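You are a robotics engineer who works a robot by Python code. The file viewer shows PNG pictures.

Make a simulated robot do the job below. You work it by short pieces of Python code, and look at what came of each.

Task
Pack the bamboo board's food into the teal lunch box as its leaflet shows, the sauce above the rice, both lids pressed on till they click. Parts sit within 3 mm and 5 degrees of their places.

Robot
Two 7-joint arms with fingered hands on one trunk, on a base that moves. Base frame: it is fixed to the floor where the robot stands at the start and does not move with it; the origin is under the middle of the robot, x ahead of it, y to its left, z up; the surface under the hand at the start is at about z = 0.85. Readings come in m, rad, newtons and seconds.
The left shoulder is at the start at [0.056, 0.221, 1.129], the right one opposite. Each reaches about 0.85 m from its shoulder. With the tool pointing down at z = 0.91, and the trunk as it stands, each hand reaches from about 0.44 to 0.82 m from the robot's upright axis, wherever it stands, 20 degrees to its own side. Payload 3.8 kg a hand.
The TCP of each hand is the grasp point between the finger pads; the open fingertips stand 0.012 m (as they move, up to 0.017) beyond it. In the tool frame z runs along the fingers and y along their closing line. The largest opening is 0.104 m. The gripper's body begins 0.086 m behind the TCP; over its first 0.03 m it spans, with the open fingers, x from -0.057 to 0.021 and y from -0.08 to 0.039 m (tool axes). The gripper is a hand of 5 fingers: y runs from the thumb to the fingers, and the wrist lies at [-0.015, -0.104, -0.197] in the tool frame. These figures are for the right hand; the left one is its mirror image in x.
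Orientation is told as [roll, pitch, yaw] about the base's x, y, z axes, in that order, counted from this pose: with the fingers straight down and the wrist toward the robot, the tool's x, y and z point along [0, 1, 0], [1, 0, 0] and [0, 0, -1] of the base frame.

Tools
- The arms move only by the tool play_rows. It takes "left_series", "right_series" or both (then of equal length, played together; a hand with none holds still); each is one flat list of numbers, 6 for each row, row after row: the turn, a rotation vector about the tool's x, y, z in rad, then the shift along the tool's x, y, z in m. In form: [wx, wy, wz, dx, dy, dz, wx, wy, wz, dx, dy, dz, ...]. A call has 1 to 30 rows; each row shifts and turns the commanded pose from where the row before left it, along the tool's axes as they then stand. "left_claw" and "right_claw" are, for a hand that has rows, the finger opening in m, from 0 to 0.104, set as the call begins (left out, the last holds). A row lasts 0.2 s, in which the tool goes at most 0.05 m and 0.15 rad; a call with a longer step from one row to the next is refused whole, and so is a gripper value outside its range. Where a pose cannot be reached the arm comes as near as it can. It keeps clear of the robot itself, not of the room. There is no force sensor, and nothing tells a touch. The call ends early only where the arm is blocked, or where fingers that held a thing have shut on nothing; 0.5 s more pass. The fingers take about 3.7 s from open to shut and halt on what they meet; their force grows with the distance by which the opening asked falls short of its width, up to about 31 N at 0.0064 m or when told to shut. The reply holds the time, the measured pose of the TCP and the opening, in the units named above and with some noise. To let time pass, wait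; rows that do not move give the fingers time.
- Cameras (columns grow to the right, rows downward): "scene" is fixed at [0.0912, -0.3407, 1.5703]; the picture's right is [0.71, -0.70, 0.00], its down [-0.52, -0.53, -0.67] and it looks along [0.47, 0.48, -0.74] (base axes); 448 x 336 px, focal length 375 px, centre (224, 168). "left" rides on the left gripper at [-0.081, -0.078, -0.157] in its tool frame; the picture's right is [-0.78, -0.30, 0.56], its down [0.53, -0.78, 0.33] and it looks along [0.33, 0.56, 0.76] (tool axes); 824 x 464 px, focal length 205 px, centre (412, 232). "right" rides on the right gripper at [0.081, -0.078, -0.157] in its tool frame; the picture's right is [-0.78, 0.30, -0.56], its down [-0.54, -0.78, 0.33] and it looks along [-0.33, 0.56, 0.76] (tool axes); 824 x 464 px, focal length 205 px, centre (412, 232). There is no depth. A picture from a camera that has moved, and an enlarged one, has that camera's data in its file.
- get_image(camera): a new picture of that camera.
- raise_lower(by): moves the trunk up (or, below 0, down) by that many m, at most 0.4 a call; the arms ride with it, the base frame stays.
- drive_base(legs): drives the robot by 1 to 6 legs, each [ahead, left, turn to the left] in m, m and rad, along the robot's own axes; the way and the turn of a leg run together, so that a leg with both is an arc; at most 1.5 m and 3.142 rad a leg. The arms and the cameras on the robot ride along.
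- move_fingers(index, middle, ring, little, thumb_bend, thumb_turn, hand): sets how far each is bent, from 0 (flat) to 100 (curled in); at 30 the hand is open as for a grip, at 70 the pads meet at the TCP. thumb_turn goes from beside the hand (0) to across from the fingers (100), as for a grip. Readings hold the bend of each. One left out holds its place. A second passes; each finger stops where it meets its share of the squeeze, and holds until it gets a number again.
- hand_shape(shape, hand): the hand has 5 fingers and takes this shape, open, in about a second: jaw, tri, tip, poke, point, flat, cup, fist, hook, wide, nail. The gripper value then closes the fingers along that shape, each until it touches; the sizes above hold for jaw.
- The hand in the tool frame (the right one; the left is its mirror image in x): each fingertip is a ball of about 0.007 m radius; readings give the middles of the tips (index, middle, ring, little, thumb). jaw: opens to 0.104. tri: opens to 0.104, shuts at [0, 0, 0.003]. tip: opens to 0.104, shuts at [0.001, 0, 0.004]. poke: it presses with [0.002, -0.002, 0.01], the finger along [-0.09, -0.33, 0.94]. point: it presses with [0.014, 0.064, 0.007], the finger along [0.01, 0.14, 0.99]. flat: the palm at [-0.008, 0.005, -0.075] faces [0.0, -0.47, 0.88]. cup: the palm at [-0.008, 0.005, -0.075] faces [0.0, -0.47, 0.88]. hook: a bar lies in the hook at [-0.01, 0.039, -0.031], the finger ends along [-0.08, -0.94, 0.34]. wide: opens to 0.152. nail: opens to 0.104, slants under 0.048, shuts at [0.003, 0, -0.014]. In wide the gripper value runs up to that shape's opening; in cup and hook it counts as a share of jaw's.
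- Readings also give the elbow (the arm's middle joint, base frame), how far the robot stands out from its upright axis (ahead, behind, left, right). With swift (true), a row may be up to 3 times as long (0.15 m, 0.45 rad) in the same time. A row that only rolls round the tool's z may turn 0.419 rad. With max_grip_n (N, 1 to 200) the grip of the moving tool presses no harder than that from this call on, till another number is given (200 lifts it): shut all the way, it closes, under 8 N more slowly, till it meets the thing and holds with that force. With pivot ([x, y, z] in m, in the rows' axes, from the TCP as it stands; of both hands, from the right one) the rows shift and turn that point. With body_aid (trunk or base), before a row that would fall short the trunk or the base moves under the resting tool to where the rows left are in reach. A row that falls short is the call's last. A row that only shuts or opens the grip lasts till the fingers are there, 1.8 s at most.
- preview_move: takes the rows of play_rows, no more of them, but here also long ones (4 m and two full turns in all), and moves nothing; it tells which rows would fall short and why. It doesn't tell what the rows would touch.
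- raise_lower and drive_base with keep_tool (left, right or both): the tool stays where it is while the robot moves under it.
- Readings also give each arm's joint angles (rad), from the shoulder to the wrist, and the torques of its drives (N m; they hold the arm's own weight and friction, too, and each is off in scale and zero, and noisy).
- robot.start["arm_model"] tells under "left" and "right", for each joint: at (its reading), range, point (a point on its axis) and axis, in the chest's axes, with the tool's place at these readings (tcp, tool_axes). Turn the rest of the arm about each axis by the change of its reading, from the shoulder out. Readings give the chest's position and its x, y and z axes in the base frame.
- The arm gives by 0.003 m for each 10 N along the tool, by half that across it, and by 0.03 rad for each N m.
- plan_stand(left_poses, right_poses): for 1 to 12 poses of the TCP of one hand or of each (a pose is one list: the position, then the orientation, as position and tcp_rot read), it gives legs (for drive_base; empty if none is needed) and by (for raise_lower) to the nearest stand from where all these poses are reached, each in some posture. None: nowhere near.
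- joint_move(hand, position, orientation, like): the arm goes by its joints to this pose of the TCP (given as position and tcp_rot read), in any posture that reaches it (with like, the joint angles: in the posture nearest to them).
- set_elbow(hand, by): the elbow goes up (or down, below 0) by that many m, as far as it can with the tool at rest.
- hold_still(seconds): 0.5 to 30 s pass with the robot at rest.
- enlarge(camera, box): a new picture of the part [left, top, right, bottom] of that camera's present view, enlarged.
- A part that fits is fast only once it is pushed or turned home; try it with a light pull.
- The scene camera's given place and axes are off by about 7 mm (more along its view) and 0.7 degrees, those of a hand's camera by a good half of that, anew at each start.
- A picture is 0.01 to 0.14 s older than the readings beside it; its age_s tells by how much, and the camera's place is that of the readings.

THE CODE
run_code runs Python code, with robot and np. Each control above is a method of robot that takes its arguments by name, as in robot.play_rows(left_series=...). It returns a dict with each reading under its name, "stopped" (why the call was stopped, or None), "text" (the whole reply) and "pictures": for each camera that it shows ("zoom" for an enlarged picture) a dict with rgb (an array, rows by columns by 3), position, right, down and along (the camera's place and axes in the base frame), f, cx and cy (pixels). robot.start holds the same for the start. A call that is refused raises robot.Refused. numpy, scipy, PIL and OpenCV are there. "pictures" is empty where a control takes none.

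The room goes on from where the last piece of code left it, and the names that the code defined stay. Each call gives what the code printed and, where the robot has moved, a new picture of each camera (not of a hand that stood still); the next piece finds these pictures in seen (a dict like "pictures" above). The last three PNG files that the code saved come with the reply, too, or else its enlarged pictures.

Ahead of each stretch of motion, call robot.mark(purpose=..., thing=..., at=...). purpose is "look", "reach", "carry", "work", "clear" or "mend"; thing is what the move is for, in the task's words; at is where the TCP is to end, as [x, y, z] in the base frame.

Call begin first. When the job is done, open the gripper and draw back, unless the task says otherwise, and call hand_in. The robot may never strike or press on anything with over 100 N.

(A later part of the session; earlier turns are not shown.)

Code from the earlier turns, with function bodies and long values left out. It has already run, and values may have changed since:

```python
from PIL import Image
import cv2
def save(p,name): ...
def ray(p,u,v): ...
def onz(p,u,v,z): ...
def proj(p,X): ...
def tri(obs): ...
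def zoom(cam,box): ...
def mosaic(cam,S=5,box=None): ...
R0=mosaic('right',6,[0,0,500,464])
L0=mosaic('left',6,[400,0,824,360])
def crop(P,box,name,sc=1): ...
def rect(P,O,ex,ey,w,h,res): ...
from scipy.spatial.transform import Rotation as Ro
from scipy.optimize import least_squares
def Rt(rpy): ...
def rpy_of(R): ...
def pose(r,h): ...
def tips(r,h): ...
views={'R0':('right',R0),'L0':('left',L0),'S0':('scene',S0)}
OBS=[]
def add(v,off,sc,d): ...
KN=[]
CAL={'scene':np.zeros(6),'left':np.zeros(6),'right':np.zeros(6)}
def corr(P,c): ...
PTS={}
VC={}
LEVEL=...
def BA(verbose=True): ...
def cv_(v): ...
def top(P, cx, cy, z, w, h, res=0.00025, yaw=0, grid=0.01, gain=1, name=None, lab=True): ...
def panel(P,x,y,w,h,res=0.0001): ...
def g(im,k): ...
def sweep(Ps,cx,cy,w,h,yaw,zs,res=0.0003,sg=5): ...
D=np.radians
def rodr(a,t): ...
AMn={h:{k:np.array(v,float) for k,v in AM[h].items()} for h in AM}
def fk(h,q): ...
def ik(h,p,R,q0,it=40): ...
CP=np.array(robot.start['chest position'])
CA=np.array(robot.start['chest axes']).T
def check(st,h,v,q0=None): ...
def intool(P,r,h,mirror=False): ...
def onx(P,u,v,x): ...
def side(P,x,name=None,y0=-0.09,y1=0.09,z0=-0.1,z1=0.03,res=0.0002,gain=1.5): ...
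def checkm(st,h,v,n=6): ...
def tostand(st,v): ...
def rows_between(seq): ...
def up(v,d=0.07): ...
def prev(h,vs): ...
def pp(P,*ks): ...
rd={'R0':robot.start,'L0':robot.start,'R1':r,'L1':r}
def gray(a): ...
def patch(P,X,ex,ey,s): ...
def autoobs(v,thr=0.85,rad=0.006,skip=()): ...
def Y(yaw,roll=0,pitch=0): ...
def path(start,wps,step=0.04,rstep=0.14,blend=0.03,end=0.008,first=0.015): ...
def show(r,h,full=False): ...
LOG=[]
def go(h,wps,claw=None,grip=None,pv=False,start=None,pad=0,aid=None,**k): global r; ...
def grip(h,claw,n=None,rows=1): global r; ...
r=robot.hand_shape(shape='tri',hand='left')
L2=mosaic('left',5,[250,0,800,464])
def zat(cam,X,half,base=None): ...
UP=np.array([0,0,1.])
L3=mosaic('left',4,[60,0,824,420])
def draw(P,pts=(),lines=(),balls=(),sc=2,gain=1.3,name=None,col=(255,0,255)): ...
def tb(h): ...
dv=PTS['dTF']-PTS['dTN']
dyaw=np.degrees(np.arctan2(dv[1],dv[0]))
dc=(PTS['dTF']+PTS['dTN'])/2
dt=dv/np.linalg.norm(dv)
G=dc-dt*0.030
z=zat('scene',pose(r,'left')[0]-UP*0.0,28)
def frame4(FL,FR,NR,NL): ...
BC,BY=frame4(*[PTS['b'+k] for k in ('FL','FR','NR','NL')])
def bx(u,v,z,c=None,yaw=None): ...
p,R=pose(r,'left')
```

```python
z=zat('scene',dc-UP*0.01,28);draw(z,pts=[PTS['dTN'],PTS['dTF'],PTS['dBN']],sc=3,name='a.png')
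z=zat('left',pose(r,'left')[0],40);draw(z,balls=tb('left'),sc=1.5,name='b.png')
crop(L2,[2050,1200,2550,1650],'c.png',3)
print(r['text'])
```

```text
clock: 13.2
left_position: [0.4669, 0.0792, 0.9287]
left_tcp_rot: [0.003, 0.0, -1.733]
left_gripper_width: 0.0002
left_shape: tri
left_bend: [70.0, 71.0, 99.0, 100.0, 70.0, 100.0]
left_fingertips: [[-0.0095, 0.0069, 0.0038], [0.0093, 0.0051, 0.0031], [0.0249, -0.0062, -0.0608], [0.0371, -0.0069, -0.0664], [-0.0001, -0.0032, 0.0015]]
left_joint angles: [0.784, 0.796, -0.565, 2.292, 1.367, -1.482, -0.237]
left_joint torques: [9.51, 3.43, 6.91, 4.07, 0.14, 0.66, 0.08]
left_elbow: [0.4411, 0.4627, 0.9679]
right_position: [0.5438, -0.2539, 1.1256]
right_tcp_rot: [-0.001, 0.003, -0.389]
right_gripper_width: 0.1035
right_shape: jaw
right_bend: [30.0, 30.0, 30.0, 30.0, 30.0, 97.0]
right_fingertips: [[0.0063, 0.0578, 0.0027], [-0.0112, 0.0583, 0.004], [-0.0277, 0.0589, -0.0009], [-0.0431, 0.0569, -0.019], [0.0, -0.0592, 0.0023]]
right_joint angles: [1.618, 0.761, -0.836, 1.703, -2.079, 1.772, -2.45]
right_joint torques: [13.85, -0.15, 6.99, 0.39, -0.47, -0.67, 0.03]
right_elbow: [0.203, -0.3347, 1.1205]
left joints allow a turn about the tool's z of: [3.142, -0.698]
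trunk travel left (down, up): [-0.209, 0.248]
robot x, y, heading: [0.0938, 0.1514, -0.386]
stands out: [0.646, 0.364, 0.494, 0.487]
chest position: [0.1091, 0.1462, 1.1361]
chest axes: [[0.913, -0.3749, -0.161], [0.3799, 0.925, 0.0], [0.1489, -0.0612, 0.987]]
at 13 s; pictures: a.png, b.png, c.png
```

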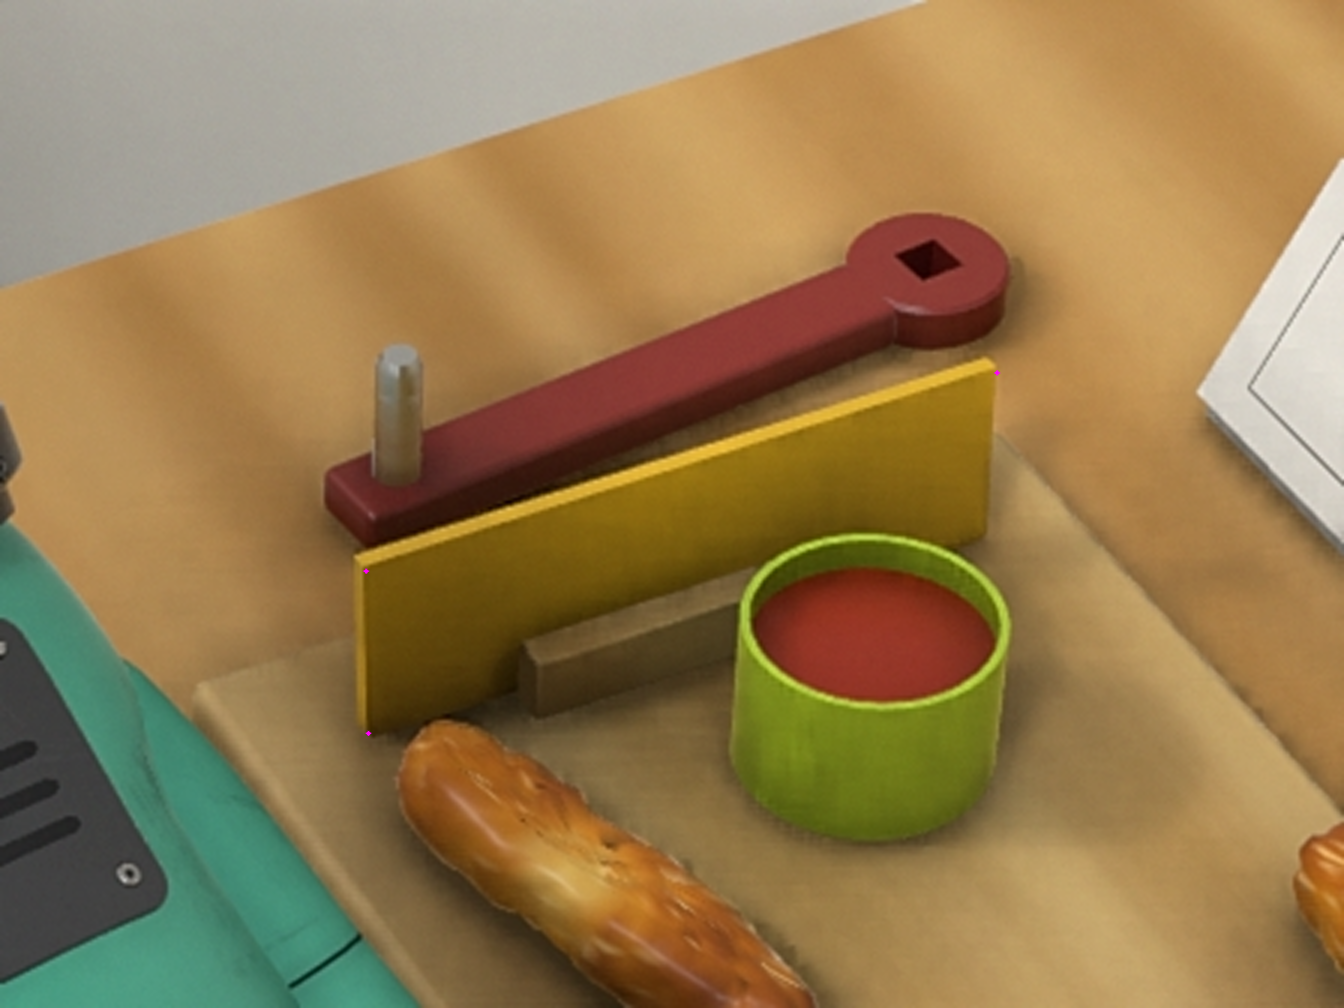

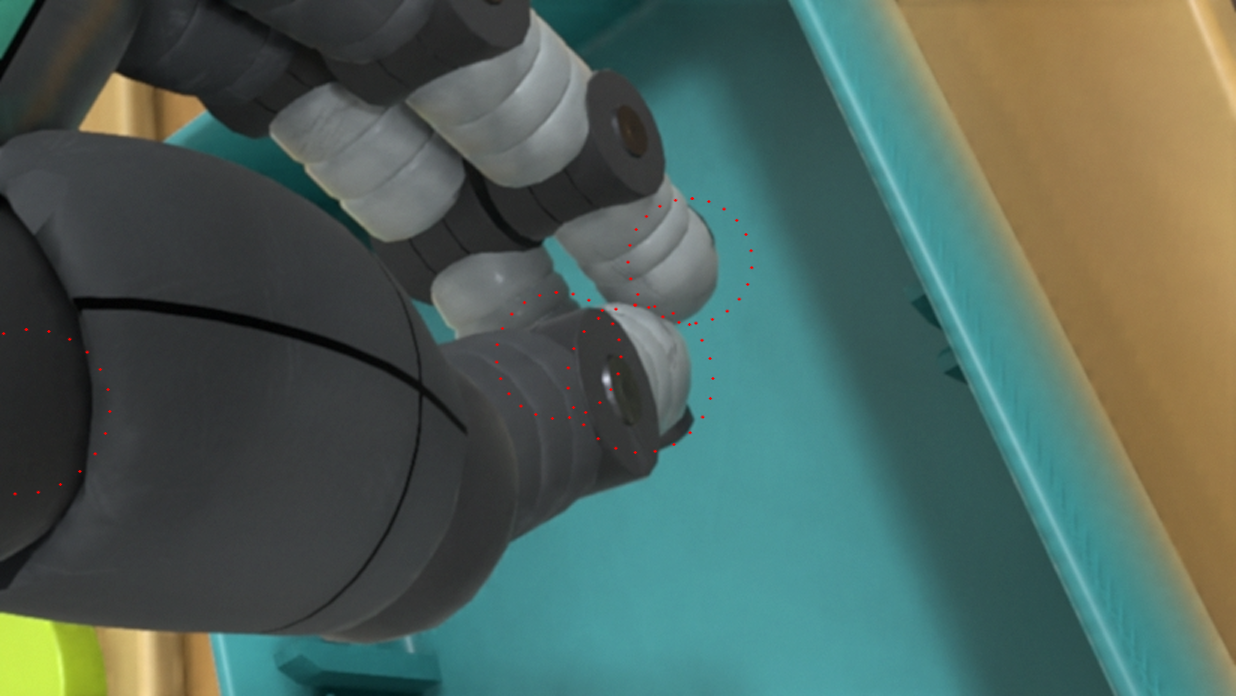

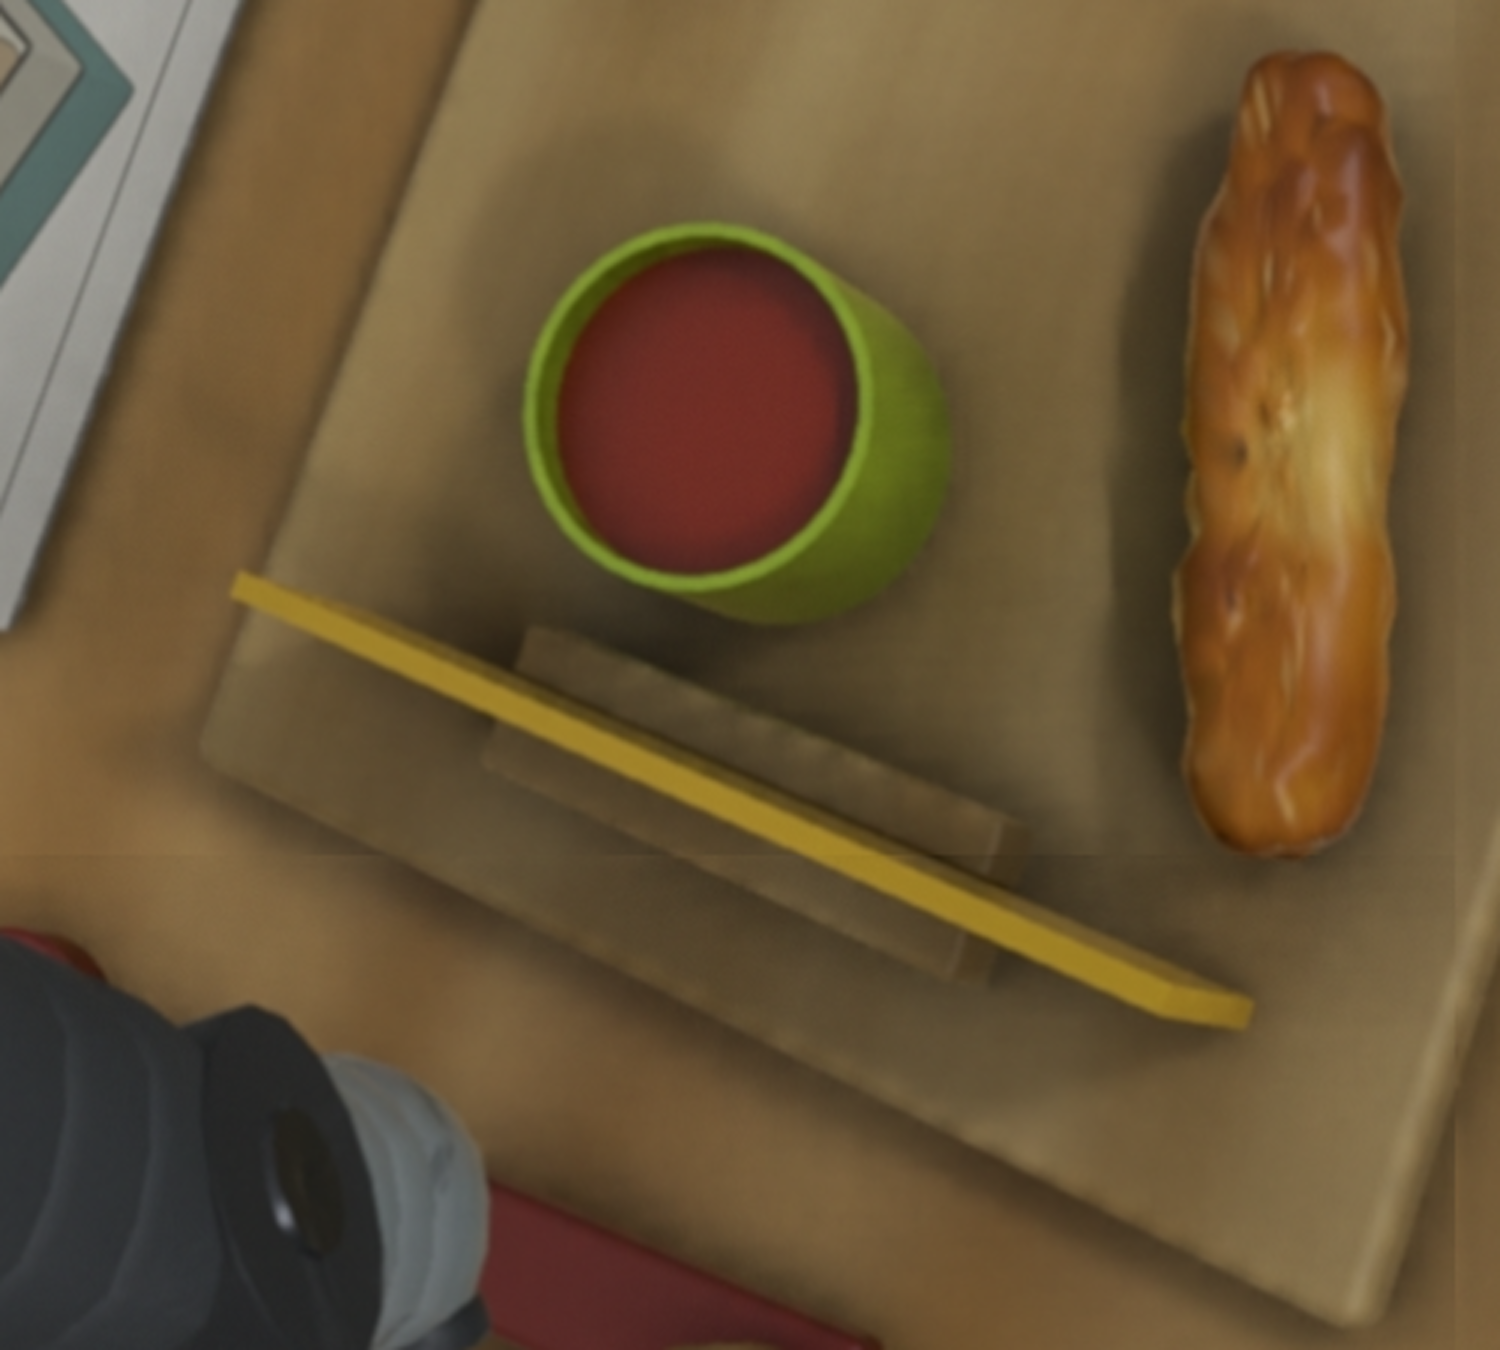

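```python
q=robot.get_image(camera='left');print(q['text']);print({k:v for k,v in q['pictures']['left'].items() if k!='rgb'})
print({k:v for k,v in seen['left'].items() if k!='rgb'})
print({c:{k:v for k,v in P.items() if k!='rgb'} for c,P in r['pictures'].items()})
for v in ('L0','L1','L2','L3'):
    T=intool(views[v][1],rd[v],'left');print(v,T['position'],T['right'],T['along'])
T=intool(q['pictures']['left'],r,'left');print(T['position'],T['right'],T['along'])
print(robot.preview_move(left_series=[0]*6)['text'],tips(r,'left'))
```

```text
taken
{'position': array([0.3998, 0.1686, 1.0867]), 'right': array([-0.7168,  0.4179, -0.5583]), 'down': array([ 0.6541,  0.6803, -0.3305]), 'along': array([ 0.2417, -0.6021, -0.761 ]), 'f': 205.1, 'cx': 412.0, 'cy': 232.0, 'age_s': 0.038}
{'position': array([0.3998, 0.1686, 1.0867]), 'right': array([-0.7168,  0.4179, -0.5583]), 'down': array([ 0.6541,  0.6803, -0.3305]), 'along': array([ 0.2417, -0.6021, -0.761 ]), 'f': 205.1, 'cx': 412.0, 'cy': 232.0, 'age_s': 0.038}
{}
L0 [-0.082  -0.0782 -0.1561] [-0.7773 -0.2981  0.554 ] [0.3309 0.5552 0.7631]
L1 [-0.0821 -0.0771 -0.158 ] [-0.777  -0.2945  0.5564] [0.3336 0.557  0.7607]
L2 [-0.0808 -0.0785 -0.1558] [-0.776  -0.2964  0.5567] [0.3333 0.5567 0.7609]
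L3 [-0.0805 -0.078  -0.1572] [-0.7768 -0.2946  0.5566] [0.3334 0.5576 0.7603]
[-0.0802 -0.0774 -0.1582] [-0.7766 -0.2967  0.556 ] [0.3335 0.5552 0.762 ]
every row is in reach
left fingertips at the last pose, as now bent (base frame): [[0.459, 0.072, 0.924], [0.477, 0.071, 0.925], [0.494, 0.079, 0.99], [0.506, 0.078, 0.996], [0.469, 0.081, 0.926]] [[0.4564 0.0739 0.9249]
 [0.4753 0.0727 0.9256]
 [0.4923 0.0813 0.9896]
 [0.5044 0.0801 0.9952]
 [0.4673 0.0824 0.9272]]
at 13 s; pictures: scene
```

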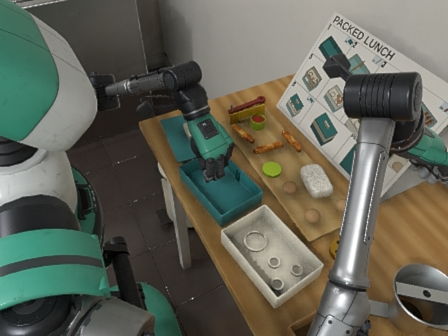

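```python
def orth(A):
    U,_,Vt=np.linalg.svd(A);return U@Vt
MX=np.diag([-1.,1,1])
rr=np.array([-0.7763,-0.2966,0.5562]);al=np.array([0.3333,0.5559,0.7616])
CAMA={'left':orth(np.stack([rr,np.cross(al,rr),al],1))};CAMP={'left':np.array([-0.0811,-0.0779,-0.1571])}
CAMA['right']=MX@CAMA['left']@MX;CAMP['right']=MX@CAMP['left']
def tpP(P,h):
    R=orth(np.stack([P['right'],P['down'],P['along']],1))@CAMA[h].T
    return P['position']-R@CAMP[h],R
def tp(h): return tpP(robot.get_image(camera=h)['pictures'][h],h)
for v in ('L0','L1','L2','L3','R0','R1'):
    h=views[v][0];p,R=tpP(views[v][1],h);print(v,p,rpy_of(R),(pose(rd[v],h)[0]-p)*1000)
for h in ('left','right'): print(CP+CA@AMn[h]['tcp'])
def tipsP(P,h,rr_):
    p,R=tpP(P,h);return p+np.array(rr_[h+'_fingertips'])@R.T
nom=np.array([[0.006,0.0585,0.003],[-0.011,0.0588,0.004],[-0.028,0.0598,0],[-0.043,0.057,-0.019],[0,-0.0596,0.002]])
p,R=tpP(L0,'left');tl_=p+nom@MX@R.T
p,R=tpP(R0,'right');tr_=p+nom@R.T
KN[:]=[]
for i,(u,v) in {4:(338,622),0:(853,403),1:(790,376),2:(733,325)}.items(): KN.append(('S0',tl_[i],780+u/2,v/2,4))
KN.append(('S0',tr_[4],800+1302,500+545,8))
for i,(u,v) in {4:(180,965),0:(385,277),1:(453,325),2:(531,362)}.items(): KN.append(('R0',tr_[i],2150+u,1050+v,10))
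for i,(u,v) in {4:(630,1012),0:(418,312),1:(345,362),2:(264,396)}.items(): KN.append(('L0',tl_[i],2000+u,1000+v,10))
L4=mosaic('left',5,[60,0,540,464]);views['L4']=('left',L4);rd['L4']=r;autoobs('L4')
import inspect
def BA(verbose=True,vs=(.0003,.0001)):
    names=sorted({o[1] for o in OBS if sum(q[1]==o[1] for q in OBS)>1})
    vn=list(views)
    X0=[tri([(corr(views[o[0]][1],CAL[views[o[0]][0]]),o[2],o[3]) for o in OBS if o[1]==n])[0] for n in names]
    cams=['scene','left','right']
    x0=np.concatenate([CAL[c] for c in cams]+[np.zeros(6*len(vn))]+X0)
    ix={n:i for i,n in enumerate(names)}
    ob={v:[o for o in OBS if o[0]==v and o[1] in ix] for v in vn}
    def unpack(x):
        return dict(zip(cams,x[:18].reshape(3,6))),dict(zip(vn,x[18:18+6*len(vn)].reshape(-1,6))),x[18+6*len(vn):].reshape(-1,3)
    def f(x,rep=False):
        C,V,X=unpack(x);res=[]
        for v in vn:
            cam,P=views[v];Q=corr(P,C[cam]+V[v])
            if ob[v]:
                e=proj(Q,X[[ix[o[1]] for o in ob[v]]])-np.array([o[2:4] for o in ob[v]])
                sg=np.array([0.6 if o[1][0]=='p' else 1.5 for o in ob[v]])[:,None]
                res.append((e/sg).ravel())
                if rep: print(v,'rms',np.sqrt((e**2).mean()).round(2),[(o[1],ee.round(1)) for o,ee in zip(ob[v],e) if np.abs(ee).max()>3],V[v]*1000)
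            for k in KN:
                if k[0]==v:
                    e=proj(Q,k[1])-np.array(k[2:4]);res.append(e/k[4])
                    if rep: print('  known',e.round(1),end='')
            res.append(V[v]/(np.array([vs[0]]*3+[vs[1]]*3) if cam!='scene' else 1e-5))
        res.append(C['scene']/np.array([.008]*3+[.005,.005,.008]))
        for c in cams[1:]: res.append(C[c]/np.array([.005]*3+[.003,.003,.004]))
        for g_ in LEVEL:
            z=X[[ix[n] for n in g_ if n in ix],2]
            if len(z): res.append((z-z.mean())/0.0003)
        return np.concatenate(res)
    s=least_squares(f,x0,x_scale=0.001,loss='soft_l1',f_scale=2)
    C,V,X=unpack(s.x)
    if verbose: f(s.x,True)
    CAL.update(C);VC.update(V);PTS.update(dict(zip(names,X)))
    cov=np.linalg.inv(s.jac.T@s.jac);sd=np.sqrt(np.diag(cov))
    for i,c in enumerate(cams): print(c,C[c],sd[6*i:6*i+6])
    print('pt sd',sd[-3:],'cost',s.cost)
BA()
for k in ('bFL','bFR','bNR','bNL','dTN','dTF','lFL','y1'): print(k,PTS[k])
crop(L4,[1600,450,2650,2320],'a.png')
```

```text
L0 [0.56   0.2553 1.1514] [-0.0003  0.0004 -0.    ] [0.4585 1.3491 1.2543]
L1 [0.7074 0.1745 1.1537] [ 0.0015 -0.002  -0.3907] [-0.595   1.283  -0.9769]
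L2 [0.7079 0.1923 1.0561] [ 0.0043 -0.001  -1.0804] [-0.0949 -0.5588  1.1759]
L3 [0.7124 0.2066 0.9157] [-0.0065 -0.0056 -1.9053] [-0.476   0.4088 -0.2182]
R0 [ 0.5695 -0.2061  1.1263] [-0.0011  0.0006  0.0004] [ 0.4601  1.9454 -0.4453]
R1 [ 0.5401 -0.2566  1.1277] [ 0.0007 -0.0004 -0.3916] [ 0.356   0.3189 -0.3756]
[0.5595 0.2559 1.1529]
[ 0.5703 -0.2052  1.1271]
L4 [('p09', 0.8), ('p13', 0.9), ('p15', 0.8), ('p16', 0.8), ('y2', 2.1), ('y3', 2.0), ('y4', 2.1), ('lNR', 0.8)]
R0 rms 0.58 [] [ 0.0609  0.4013  0.5743  0.1615 -0.0386 -0.0202]
  known [10.5 14.5]  known [3.9 9.7]  known [ 1.2 11.7]  known [ 3.2 10.9]L0 rms 0.84 [] [ 0.0825 -0.336  -0.5768 -0.1182 -0.0475 -0.0488]
  known [-2.1 -4.8]  known [ 0.4 -3.1]  known [ 6.4 -1.9]  known [5.8 1. ]S0 rms 0.89 [('dTN', array([1. , 3.6]))] [ 0.  0.  0. -0.  0.  0.]
  known [-3.6  0.4]  known [-0.3 -0.3]  known [ 0.9 -0.5]  known [ 0.4 -1.7]  known [-3.6  4.5]R1 rms 0.4 [] [-0.0454 -0.4159 -0.5574 -0.1668  0.0373  0.0178]
L1 rms 0.2 [] [-0.5358  0.8493  0.4758  0.2768  0.1003  0.0298]
L2 rms 0.71 [('lFL', array([3.6, 0. ]))] [ 1.1513 -0.6734 -0.4011 -0.189  -0.086  -0.1861]
L3 rms 1.18 [('bFR', array([-1.9, -4.1])), ('tNL', array([-0.3,  3.2]))] [-0.4348  0.2462  0.1685  0.0734  0.0787  0.2792]
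L4 rms 0.2 [] [ 0.1302  0.0457  0.2167  0.0065 -0.0362 -0.0089]
scene [ 0.0029  0.0126  0.0042 -0.0018  0.0004  0.0076] [0.0012 0.0013 0.001  0.0012 0.0012 0.0009]
left [-0.0031  0.0078 -0.003  -0.0015  0.002  -0.0008] [0.0007 0.0005 0.0007 0.0004 0.0004 0.0005]
right [ 0.0047 -0.0024  0.0018 -0.0024 -0.0012 -0.0044] [0.0011 0.0009 0.0008 0.0005 0.0005 0.0006]
pt sd [0.0005 0.0004 0.0008] cost 99.78395235826673
bFL [0.5698 0.148  0.8952]
bFR [ 0.5414 -0.023   0.895 ]
bNR [ 0.4288 -0.0043  0.8955]
bNL [0.457  0.1669 0.8956]
dTN [0.6841 0.2163 0.8934]
dTF [0.7905 0.1794 0.8933]
lFL [0.6671 0.3264 0.8584]
y1 [ 0.5699 -0.2172  0.8663]
at 13 s; pictures: a.png
```

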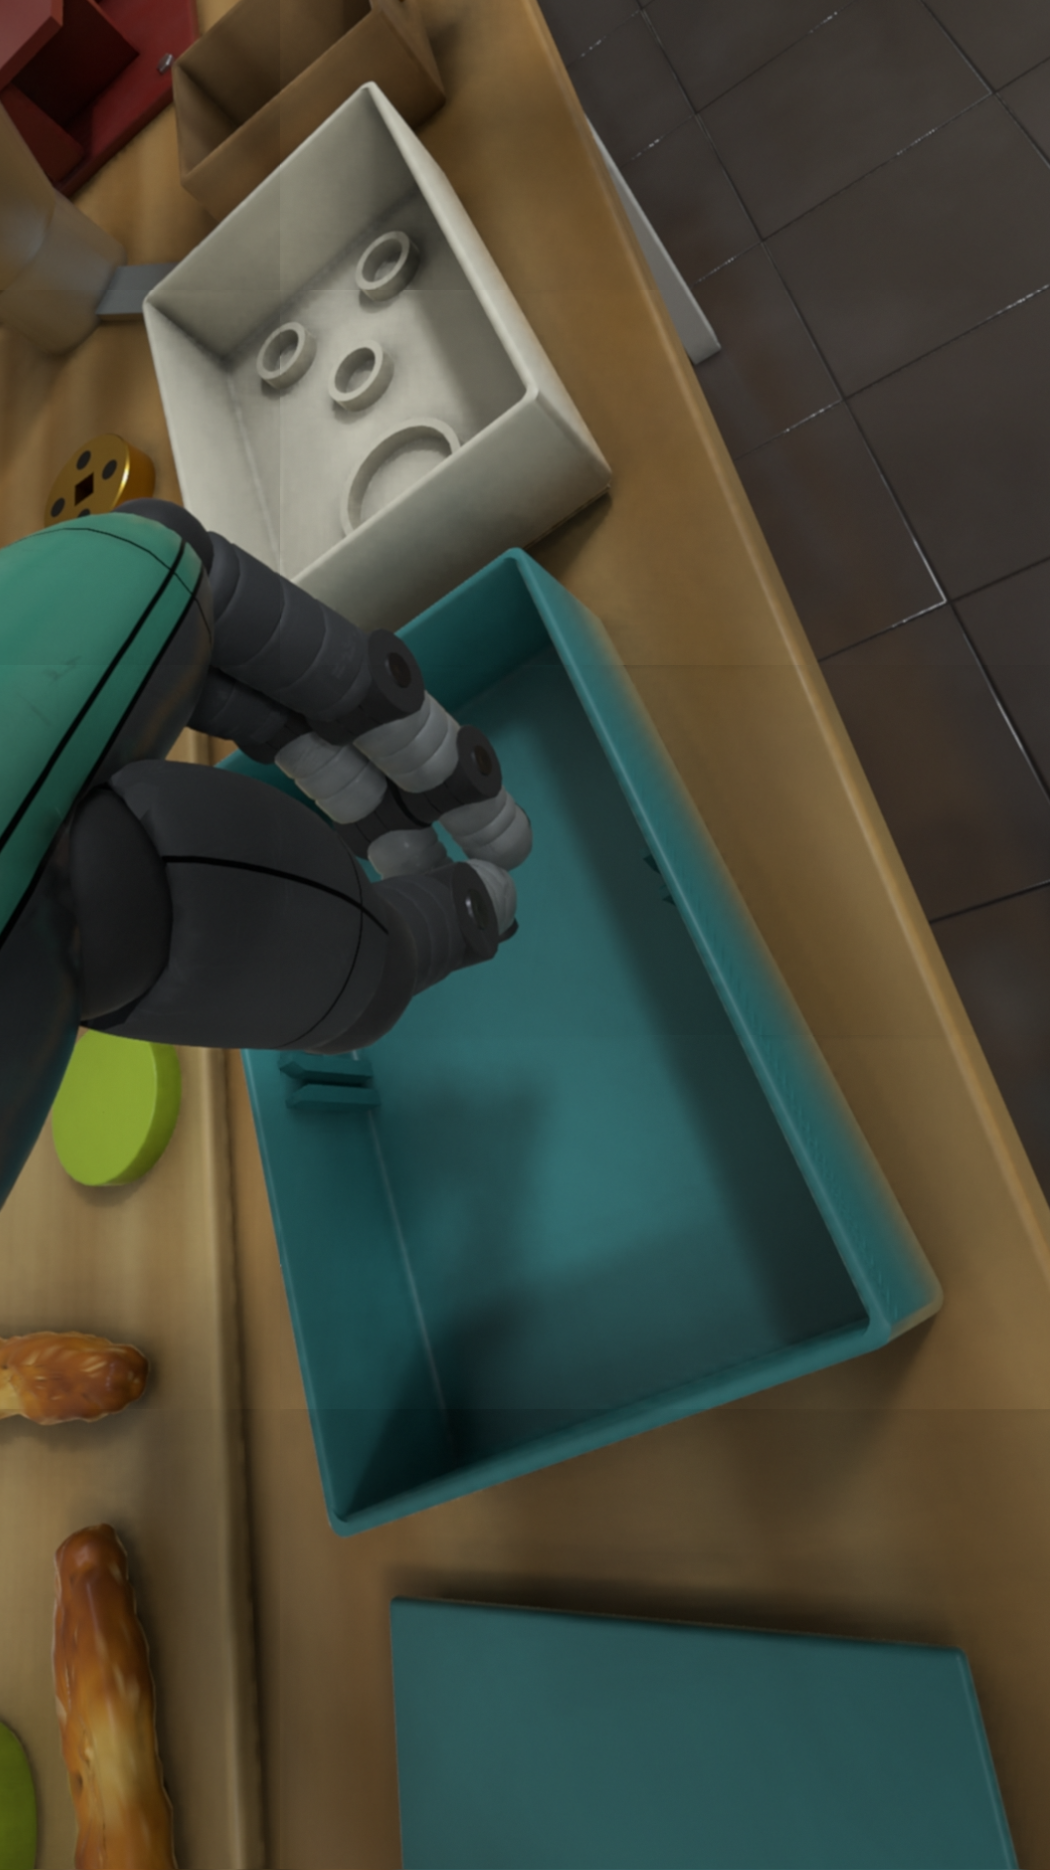

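```python
def fuse(P,h,rr_):
    p1,R1_=tpP(P,h);p2,R2=pose(rr_,h);R=orth(R1_+R2)
    Q=dict(P);Q['position']=(P['position']+p2+R@CAMP[h])/2;Q['right'],Q['down'],Q['along']=(R@CAMA[h]).T
    return Q
add('L4',(1600,450),1,dict(bNR=(515,557),bNL=(871,1326),bFL=(341,1518),tFR=(149,301),tNR=(368,88),tNL=(527,393),lFR=(393,1600)))
RAW=dict(views)
for v in list(views):
    h=views[v][0]
    if h!='scene': views[v]=(h,fuse(RAW[v][1],h,rd[v]))
p,R=tpP(views['L0'][1],'left');tl_=p+nom@MX@R.T
p,R=tpP(views['R0'][1],'right');tr_=p+nom@R.T
KN[:]=[]
for i,(u,v) in {4:(338,622),0:(853,403),1:(790,376),2:(733,325)}.items(): KN.append(('S0',tl_[i],780+u/2,v/2,4))
KN.append(('S0',tr_[4],800+1302,500+545,8))
for i,(u,v) in {4:(180,965),0:(385,277),1:(453,325),2:(531,362)}.items(): KN.append(('R0',tr_[i],2150+u,1050+v,10))
for i,(u,v) in {4:(630,1012),0:(418,312),1:(345,362),2:(264,396)}.items(): KN.append(('L0',tl_[i],2000+u,1000+v,10))
VS=(.001,.0004);BA(True,VS)
for k in ('bFL','bFR','bNR','bNL','dTN','dTF','lFL','y1'): print(k,PTS[k])
import re,ast
CMD={}
def sync(h):
    t=robot.preview_move(**{h+'_series':[0]*6})['text'];T=np.array(ast.literal_eval(t.split('(base frame): ')[1].split('\n')[0]))
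    p,R=cur(h);CMD[h]=((T-np.array(r[h+'_fingertips'])@R.T).mean(0),R)
def cur(h): return tpP(fuse(robot.get_image(camera=h)['pictures'][h],h,r),h)
sync('left');sync('right');print(CMD['left'][0],CMD['right'][0])
def go(h,wps,claw=None,grip=None,pv=False,pad=0,aid=None,**k):
    global r
    seq=path(CMD[h],wps,**k);rows=rows_between(seq)+[0.]*6*pad
    a={h+'_series':rows}
    t=robot.preview_move(**a)['text']
    if pv or ('every row is in reach' not in t and not aid):
        print(len(rows)//6,t)
        if pv: return
        raise RuntimeError('not in reach')
    if claw is not None: a[h+'_claw']=claw
    if grip is not None: a['max_grip_n']=grip
    if aid: a['body_aid']=aid
    r=robot.play_rows(**a);LOG.append({k:v for k,v in r.items() if k!='pictures'});show(r,h)
    CMD[h]=seq[-1]
    if r['stopped']: sync(h)
    p,R=cur(h)
    print('  rows',len(rows)//6,'err mm',((p-wps[-1][0])*1000).round(1),np.degrees(Ro.from_matrix(R@wps[-1][1].T).as_rotvec()).round(2))
def zat(cam,X,half):
    P=robot.get_image(camera=cam)['pictures'][cam]
    u,v=proj(corr(P,CAL[cam]),X);H,W=P['rgb'].shape[:2];hw=half*W/H
    u=np.clip(u,hw,W-hw);v=np.clip(v,half,H-half)
    z=zoom(cam,[u-hw,v-half,u+hw,v+half])
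    return corr(z if cam=='scene' else fuse(z,cam,r),CAL[cam])
dv=PTS['dTF']-PTS['dTN'];dyaw=np.degrees(np.arctan2(dv[1],dv[0]));dc=(PTS['dTF']+PTS['dTN'])/2;dt=dv/np.linalg.norm(dv)
dn=np.array([dt[1],-dt[0],0])
G=dc-dt*0.024-dn*0.0005;G[2]=0.887
def TX(a): return rodr([1,0,0],D(a))
def TY(a): return rodr([0,1,0],D(a))
RD=Y(dyaw-90)@TX(-3);print(RD@[0,1,0])
robot.mark(purpose='mend',thing='divider',at=list(G))
go('left',[(CMD['left'][0]*0.2+G*0.8+UP*0.045,RD),(G+UP*0.025,RD)],claw=0.014,step=0.04,blend=0.03)
```

```text
R0 rms 0.58 [] [ 0.3434  0.4345  0.0765  0.3332  0.0136 -0.1791]
  known [7.3 1.9]  known [-0.3  3.8]  known [-3.1  5.6]  known [-1.3  4.6]L0 rms 0.7 [] [ 0.077   0.5115 -0.1011 -0.1197  0.1086 -0.0029]
  known [-1.9 -9.3]  known [ 0.1 -2. ]  known [ 6.6 -0.9]  known [6.4 2.1]S0 rms 0.84 [('dTN', array([1. , 3.4]))] [ 0.  0.  0. -0.  0.  0.]
  known [-2.1 -0.4]  known [ 0.5 -1. ]  known [ 1.7 -1.2]  known [ 1.2 -2.2]  known [-3.5  1.5]R1 rms 0.14 [] [-0.1565 -0.5206  0.0758 -0.3763 -0.0125  0.1321]
L1 rms 0.17 [] [ 0.2653  0.128  -0.4394  0.1873 -0.32   -0.0887]
L2 rms 0.34 [] [ 0.0749 -0.4545 -0.3962 -0.0731  0.0143 -0.4507]
L3 rms 1.13 [('bFL', array([ 3.1, -0. ])), ('bFR', array([-2.3, -4.7]))] [-0.0853 -0.773   0.3507  0.1878  0.1428  0.8711]
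L4 rms 0.66 [] [-0.4482  0.8525  0.5548 -0.2077  0.0649 -0.1273]
scene [ 0.0047  0.0132  0.0052 -0.0032  0.0015  0.007 ] [0.0013 0.0015 0.0013 0.0014 0.0012 0.0012]
left [-0.0028  0.0077 -0.001  -0.0016  0.0018 -0.0021] [0.0011 0.0009 0.0011 0.0005 0.0005 0.0006]
right [ 0.0051 -0.002   0.0041 -0.0019  0.0001 -0.0053] [0.0016 0.0013 0.0013 0.0007 0.0006 0.0007]
pt sd [0.0007 0.0007 0.001 ] cost 57.66098913918258
bFL [0.5692 0.149  0.8955]
bFR [ 0.5406 -0.0224  0.8954]
bNR [ 0.4279 -0.0035  0.8957]
bNL [0.4567 0.1678 0.8958]
dTN [0.6839 0.217  0.8943]
dTF [0.7902 0.1799 0.8942]
lFL [0.6671 0.3278 0.8588]
y1 [ 0.5688 -0.2165  0.8669]
[0.4688 0.0773 0.9284] [ 0.543  -0.2547  1.1269]
[-0.3288 -0.943   0.0523]
t 15.9 stop None left [0.7136 0.2064 0.9089] [  -0.11   -2.75 -109.49] w 0.0145 bend [65.0, 65.0, 95.0, 97.0, 64.0, 100.0]
  q [1.068, 0.754, -0.487, 1.241, 1.595, -1.73, -1.236] tq [14.01, 4.81, 7.44, 5.39, 0.68, 0.11, 0.07] chest [0.1092, 0.1462, 1.1361]
  tips [[-0.0091, 0.014, 0.0038], [0.0091, 0.0147, 0.0043], [0.0256, -0.0071, -0.055], [0.0353, -0.0088, -0.0622], [0.0001, -0.0145, 0.0029]]
  rows 11 err mm [-0.4 -0.9 -2.8] [ 0.28  0.08 -0.22]
at 16 s; pictures: scene, left
```

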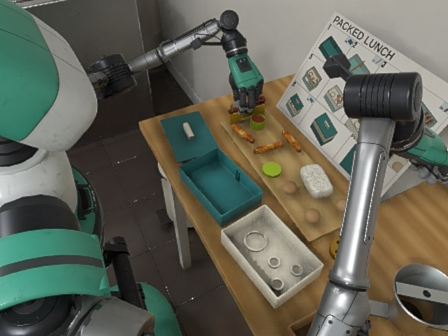

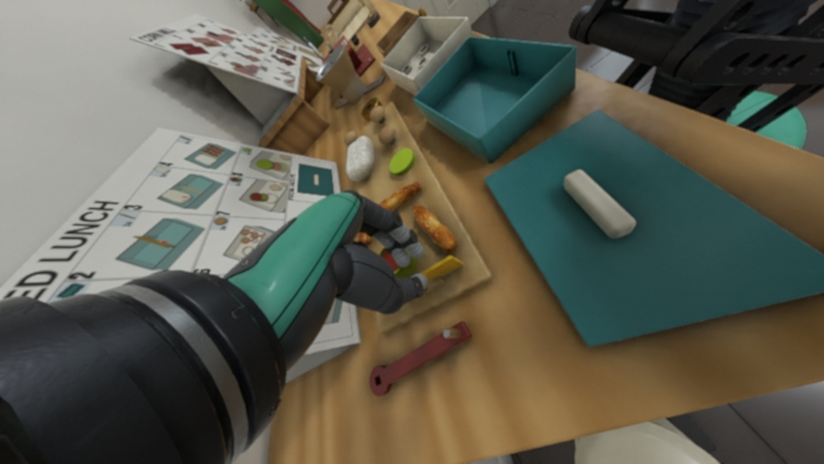

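```python
go('left',[(G,RD)],step=0.012,end=0.004)
z=zat('left',cur('left')[0]-UP*0.01,45);draw(z,pts=[PTS['dTN'],PTS['dTF']],sc=2,name='b.png');zd=z
z=zat('scene',cur('left')[0]-UP*0.0,28);draw(z,pts=[PTS['dTN'],PTS['dTF']],sc=2,name='a.png')
```

```text
t 17.0 stop None left [0.7143 0.2076 0.8866] [  -0.17   -2.69 -109.38] w 0.0145 bend [65.0, 65.0, 95.0, 97.0, 64.0, 100.0]
  q [1.025, 0.754, -0.489, 1.237, 1.585, -1.696, -1.269] tq [14.37, 5.59, 7.27, 4.88, 0.76, 0.12, 0.04] chest [0.1092, 0.1463, 1.1361]
  tips [[-0.0091, 0.014, 0.0038], [0.0091, 0.0147, 0.0043], [0.0256, -0.0071, -0.055], [0.0353, -0.0088, -0.0622], [0.0001, -0.0145, 0.0029]]
  rows 4 err mm [-0.7  0.8 -0.9] [ 0.35  0.04 -0.16]
at 17 s; pictures: scene, left, b.png, a.png
```

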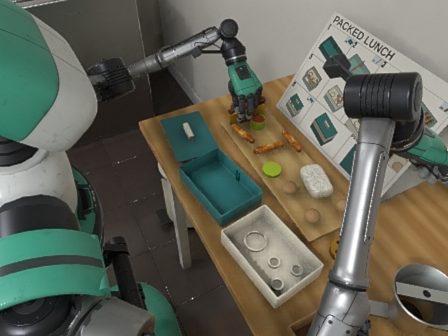

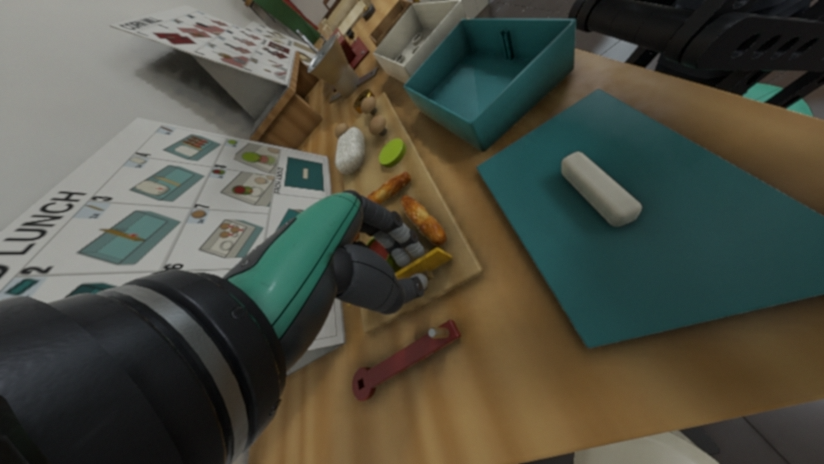

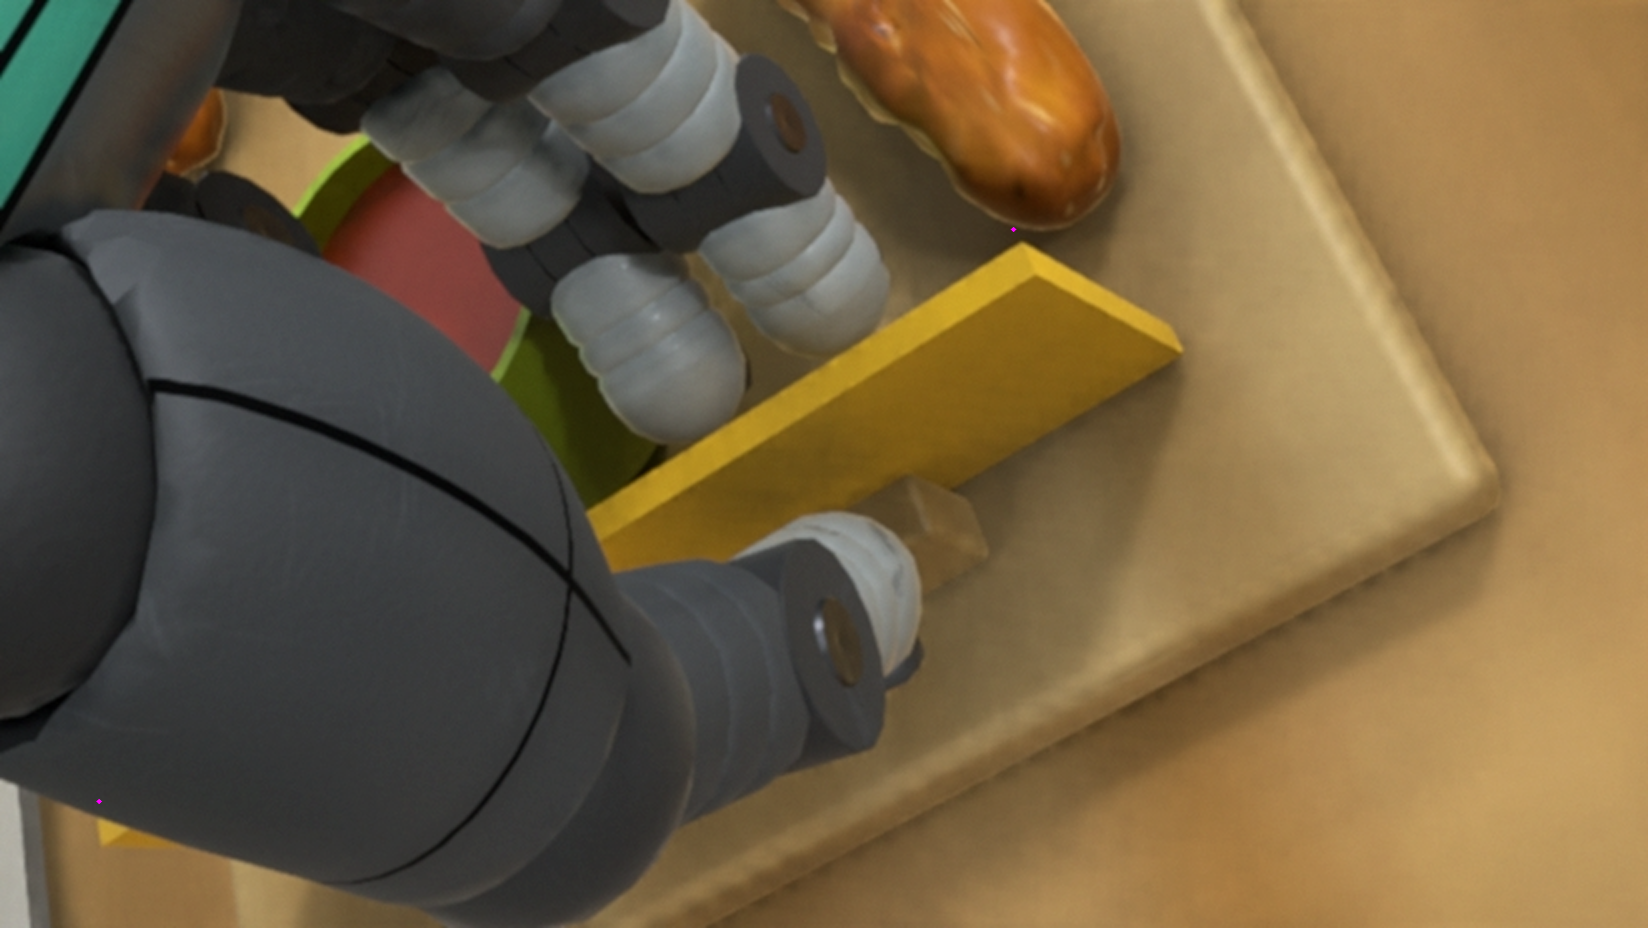

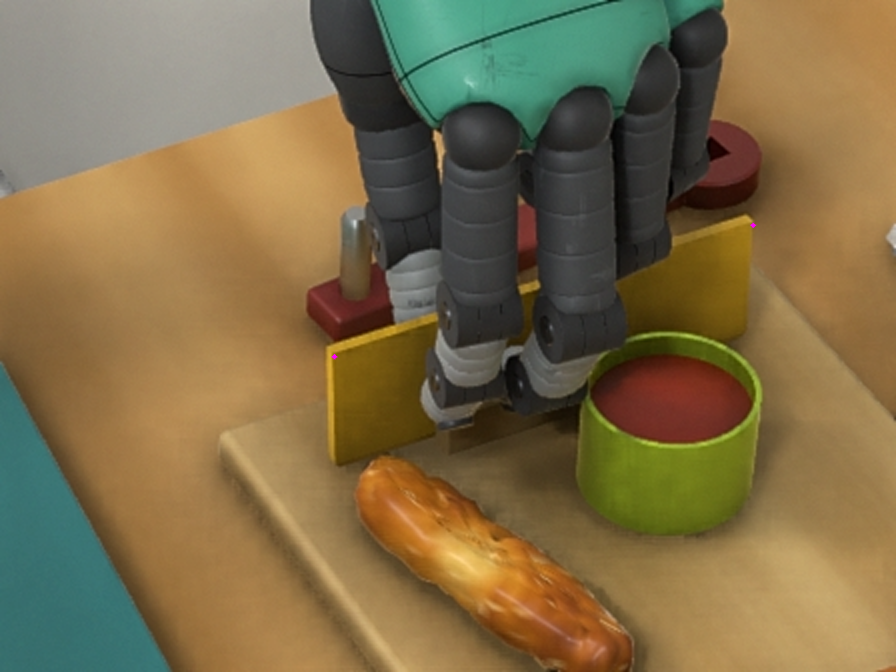

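```python
p,R=cur('left')
for u,v,z_ in [(1029,258,0.8943),(1177,338,0.8625),(100,829,0.8943)]: print(R.T@(onz(zd,u/2,v/2,z_)-p))
grip('left',0.0,200,rows=2)
z=zat('left',cur('left')[0]-UP*0.01,50);a=draw(z,sc=1.2)
go('left',[(G+UP*0.006,RD)],step=0.002,end=0.003,first=0.003)
z=zat('left',cur('left')[0]-UP*0.01,50);b=draw(z,sc=1.2)
Image.fromarray(np.vstack([a,b])).save('a.png')
```

```text
[-0.0317 -0.0016 -0.0082]
[-0.0317 -0.0004  0.0236]
[ 0.0814 -0.0016 -0.0086]
t 18.3 stop None left [0.7146 0.2074 0.8861] [  -0.17   -2.69 -109.38] w 0.0 bend [70.0, 70.0, 98.0, 99.0, 70.0, 100.0]
  q [1.025, 0.752, -0.489, 1.236, 1.585, -1.695, -1.271] tq [14.71, 5.37, 7.77, 4.94, 0.77, -0.08, 0.09] chest [0.1092, 0.1462, 1.1361]
  tips [[-0.0076, 0.006, 0.0046], [0.0087, 0.0065, 0.0024], [0.0252, -0.007, -0.0594], [0.0355, -0.007, -0.0654], [0.0, -0.0065, 0.0022]]
t 19.4 stop None left [0.7148 0.2069 0.8911] [  -0.23   -2.64 -109.43] w 0.0 bend [70.0, 71.0, 100.0, 100.0, 70.0, 100.0]
  q [1.035, 0.752, -0.487, 1.236, 1.585, -1.703, -1.262] tq [15.06, 4.79, 7.59, 4.88, 0.73, -0.02, 0.04] chest [0.1092, 0.1462, 1.1361]
  tips [[-0.0076, 0.006, 0.0046], [0.0091, 0.0063, 0.003], [0.0248, -0.0046, -0.0647], [0.0374, -0.005, -0.0702], [0.0, -0.0065, 0.0022]]
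  rows 4 err mm [-0.2 -0.1 -1.9] [ 0.4   0.05 -0.14]
at 19 s; pictures: scene, left, a.png
```

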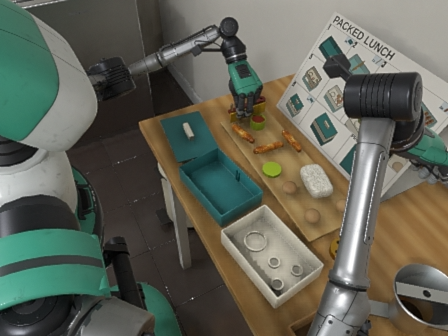

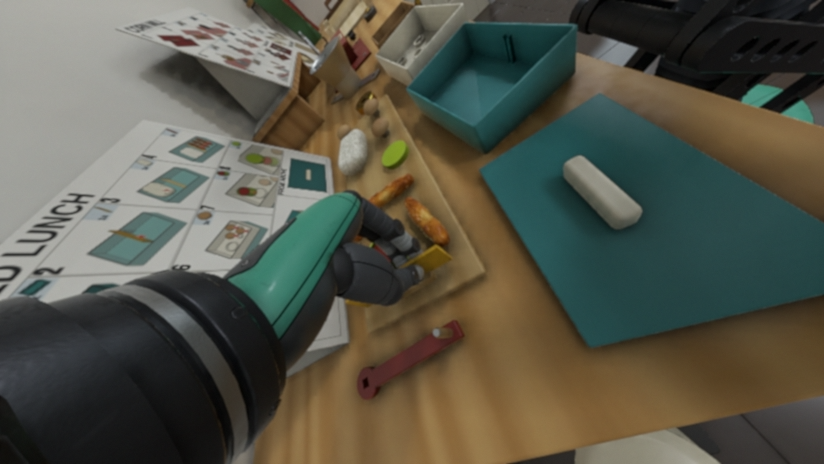

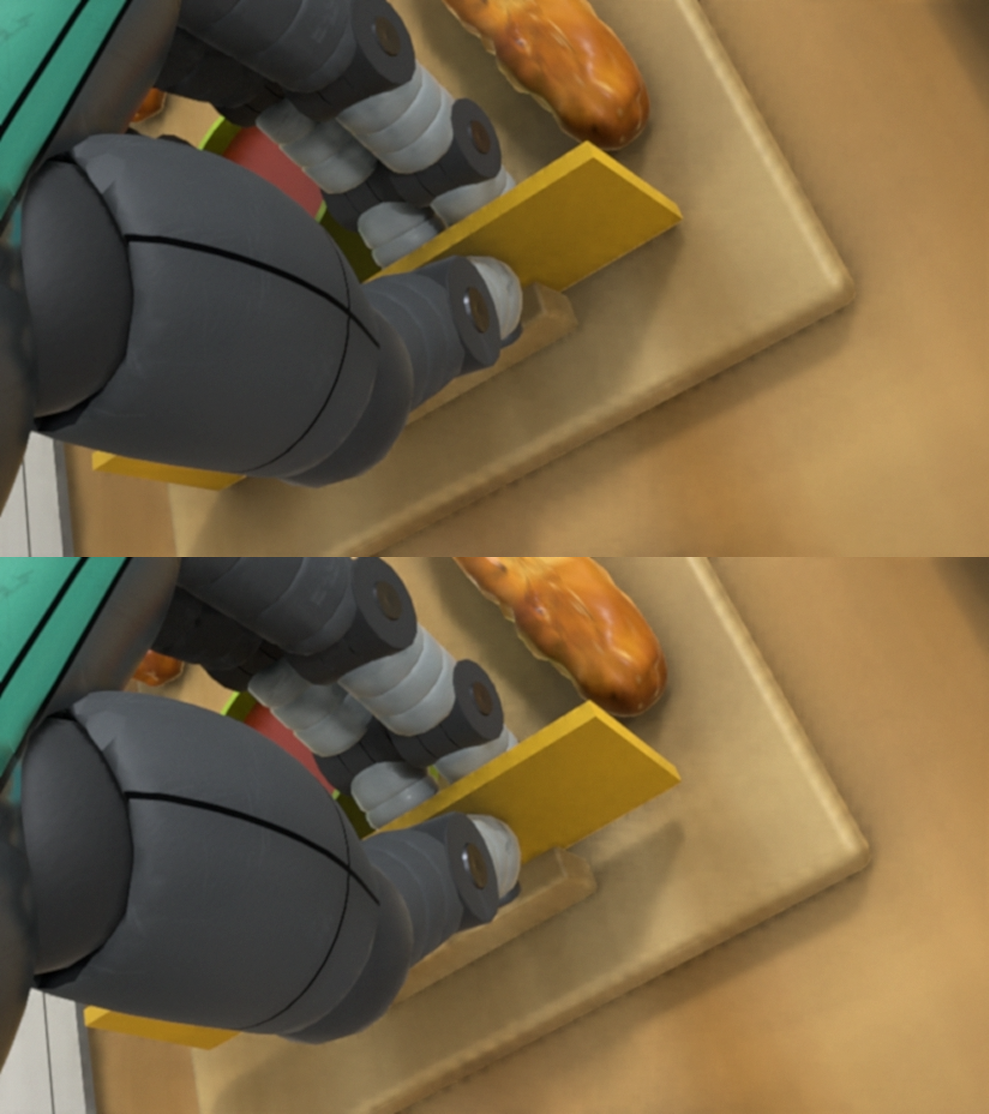

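```python
go('left',[(G+UP*0.02,RD)],step=0.003,end=0.004,first=0.003)
z=zat('left',cur('left')[0]-UP*0.01,50);c=draw(z,sc=1.2)
Image.fromarray(np.vstack([b,c])).save('a.png')
z=zat('scene',cur('left')[0]-UP*0.0,28);draw(z,sc=2,name='b.png')
```

```text
t 20.8 stop None left [0.7151 0.2081 0.9061] [  -0.17   -2.64 -109.43] w 0.0 bend [70.0, 71.0, 100.0, 100.0, 70.0, 100.0]
  q [1.061, 0.752, -0.482, 1.239, 1.59, -1.728, -1.243] tq [14.94, 4.26, 7.02, 5.11, 0.75, 0.02, 0.04] chest [0.1092, 0.1463, 1.1361]
  tips [[-0.0076, 0.006, 0.0046], [0.0091, 0.0063, 0.003], [0.0251, -0.0053, -0.0662], [0.0368, -0.0055, -0.0711], [0.0, -0.0065, 0.0022]]
  rows 5 err mm [ 0.7  0.9 -0.7] [ 0.44  0.05 -0.19]
at 21 s; pictures: scene, left, a.png, b.png
```

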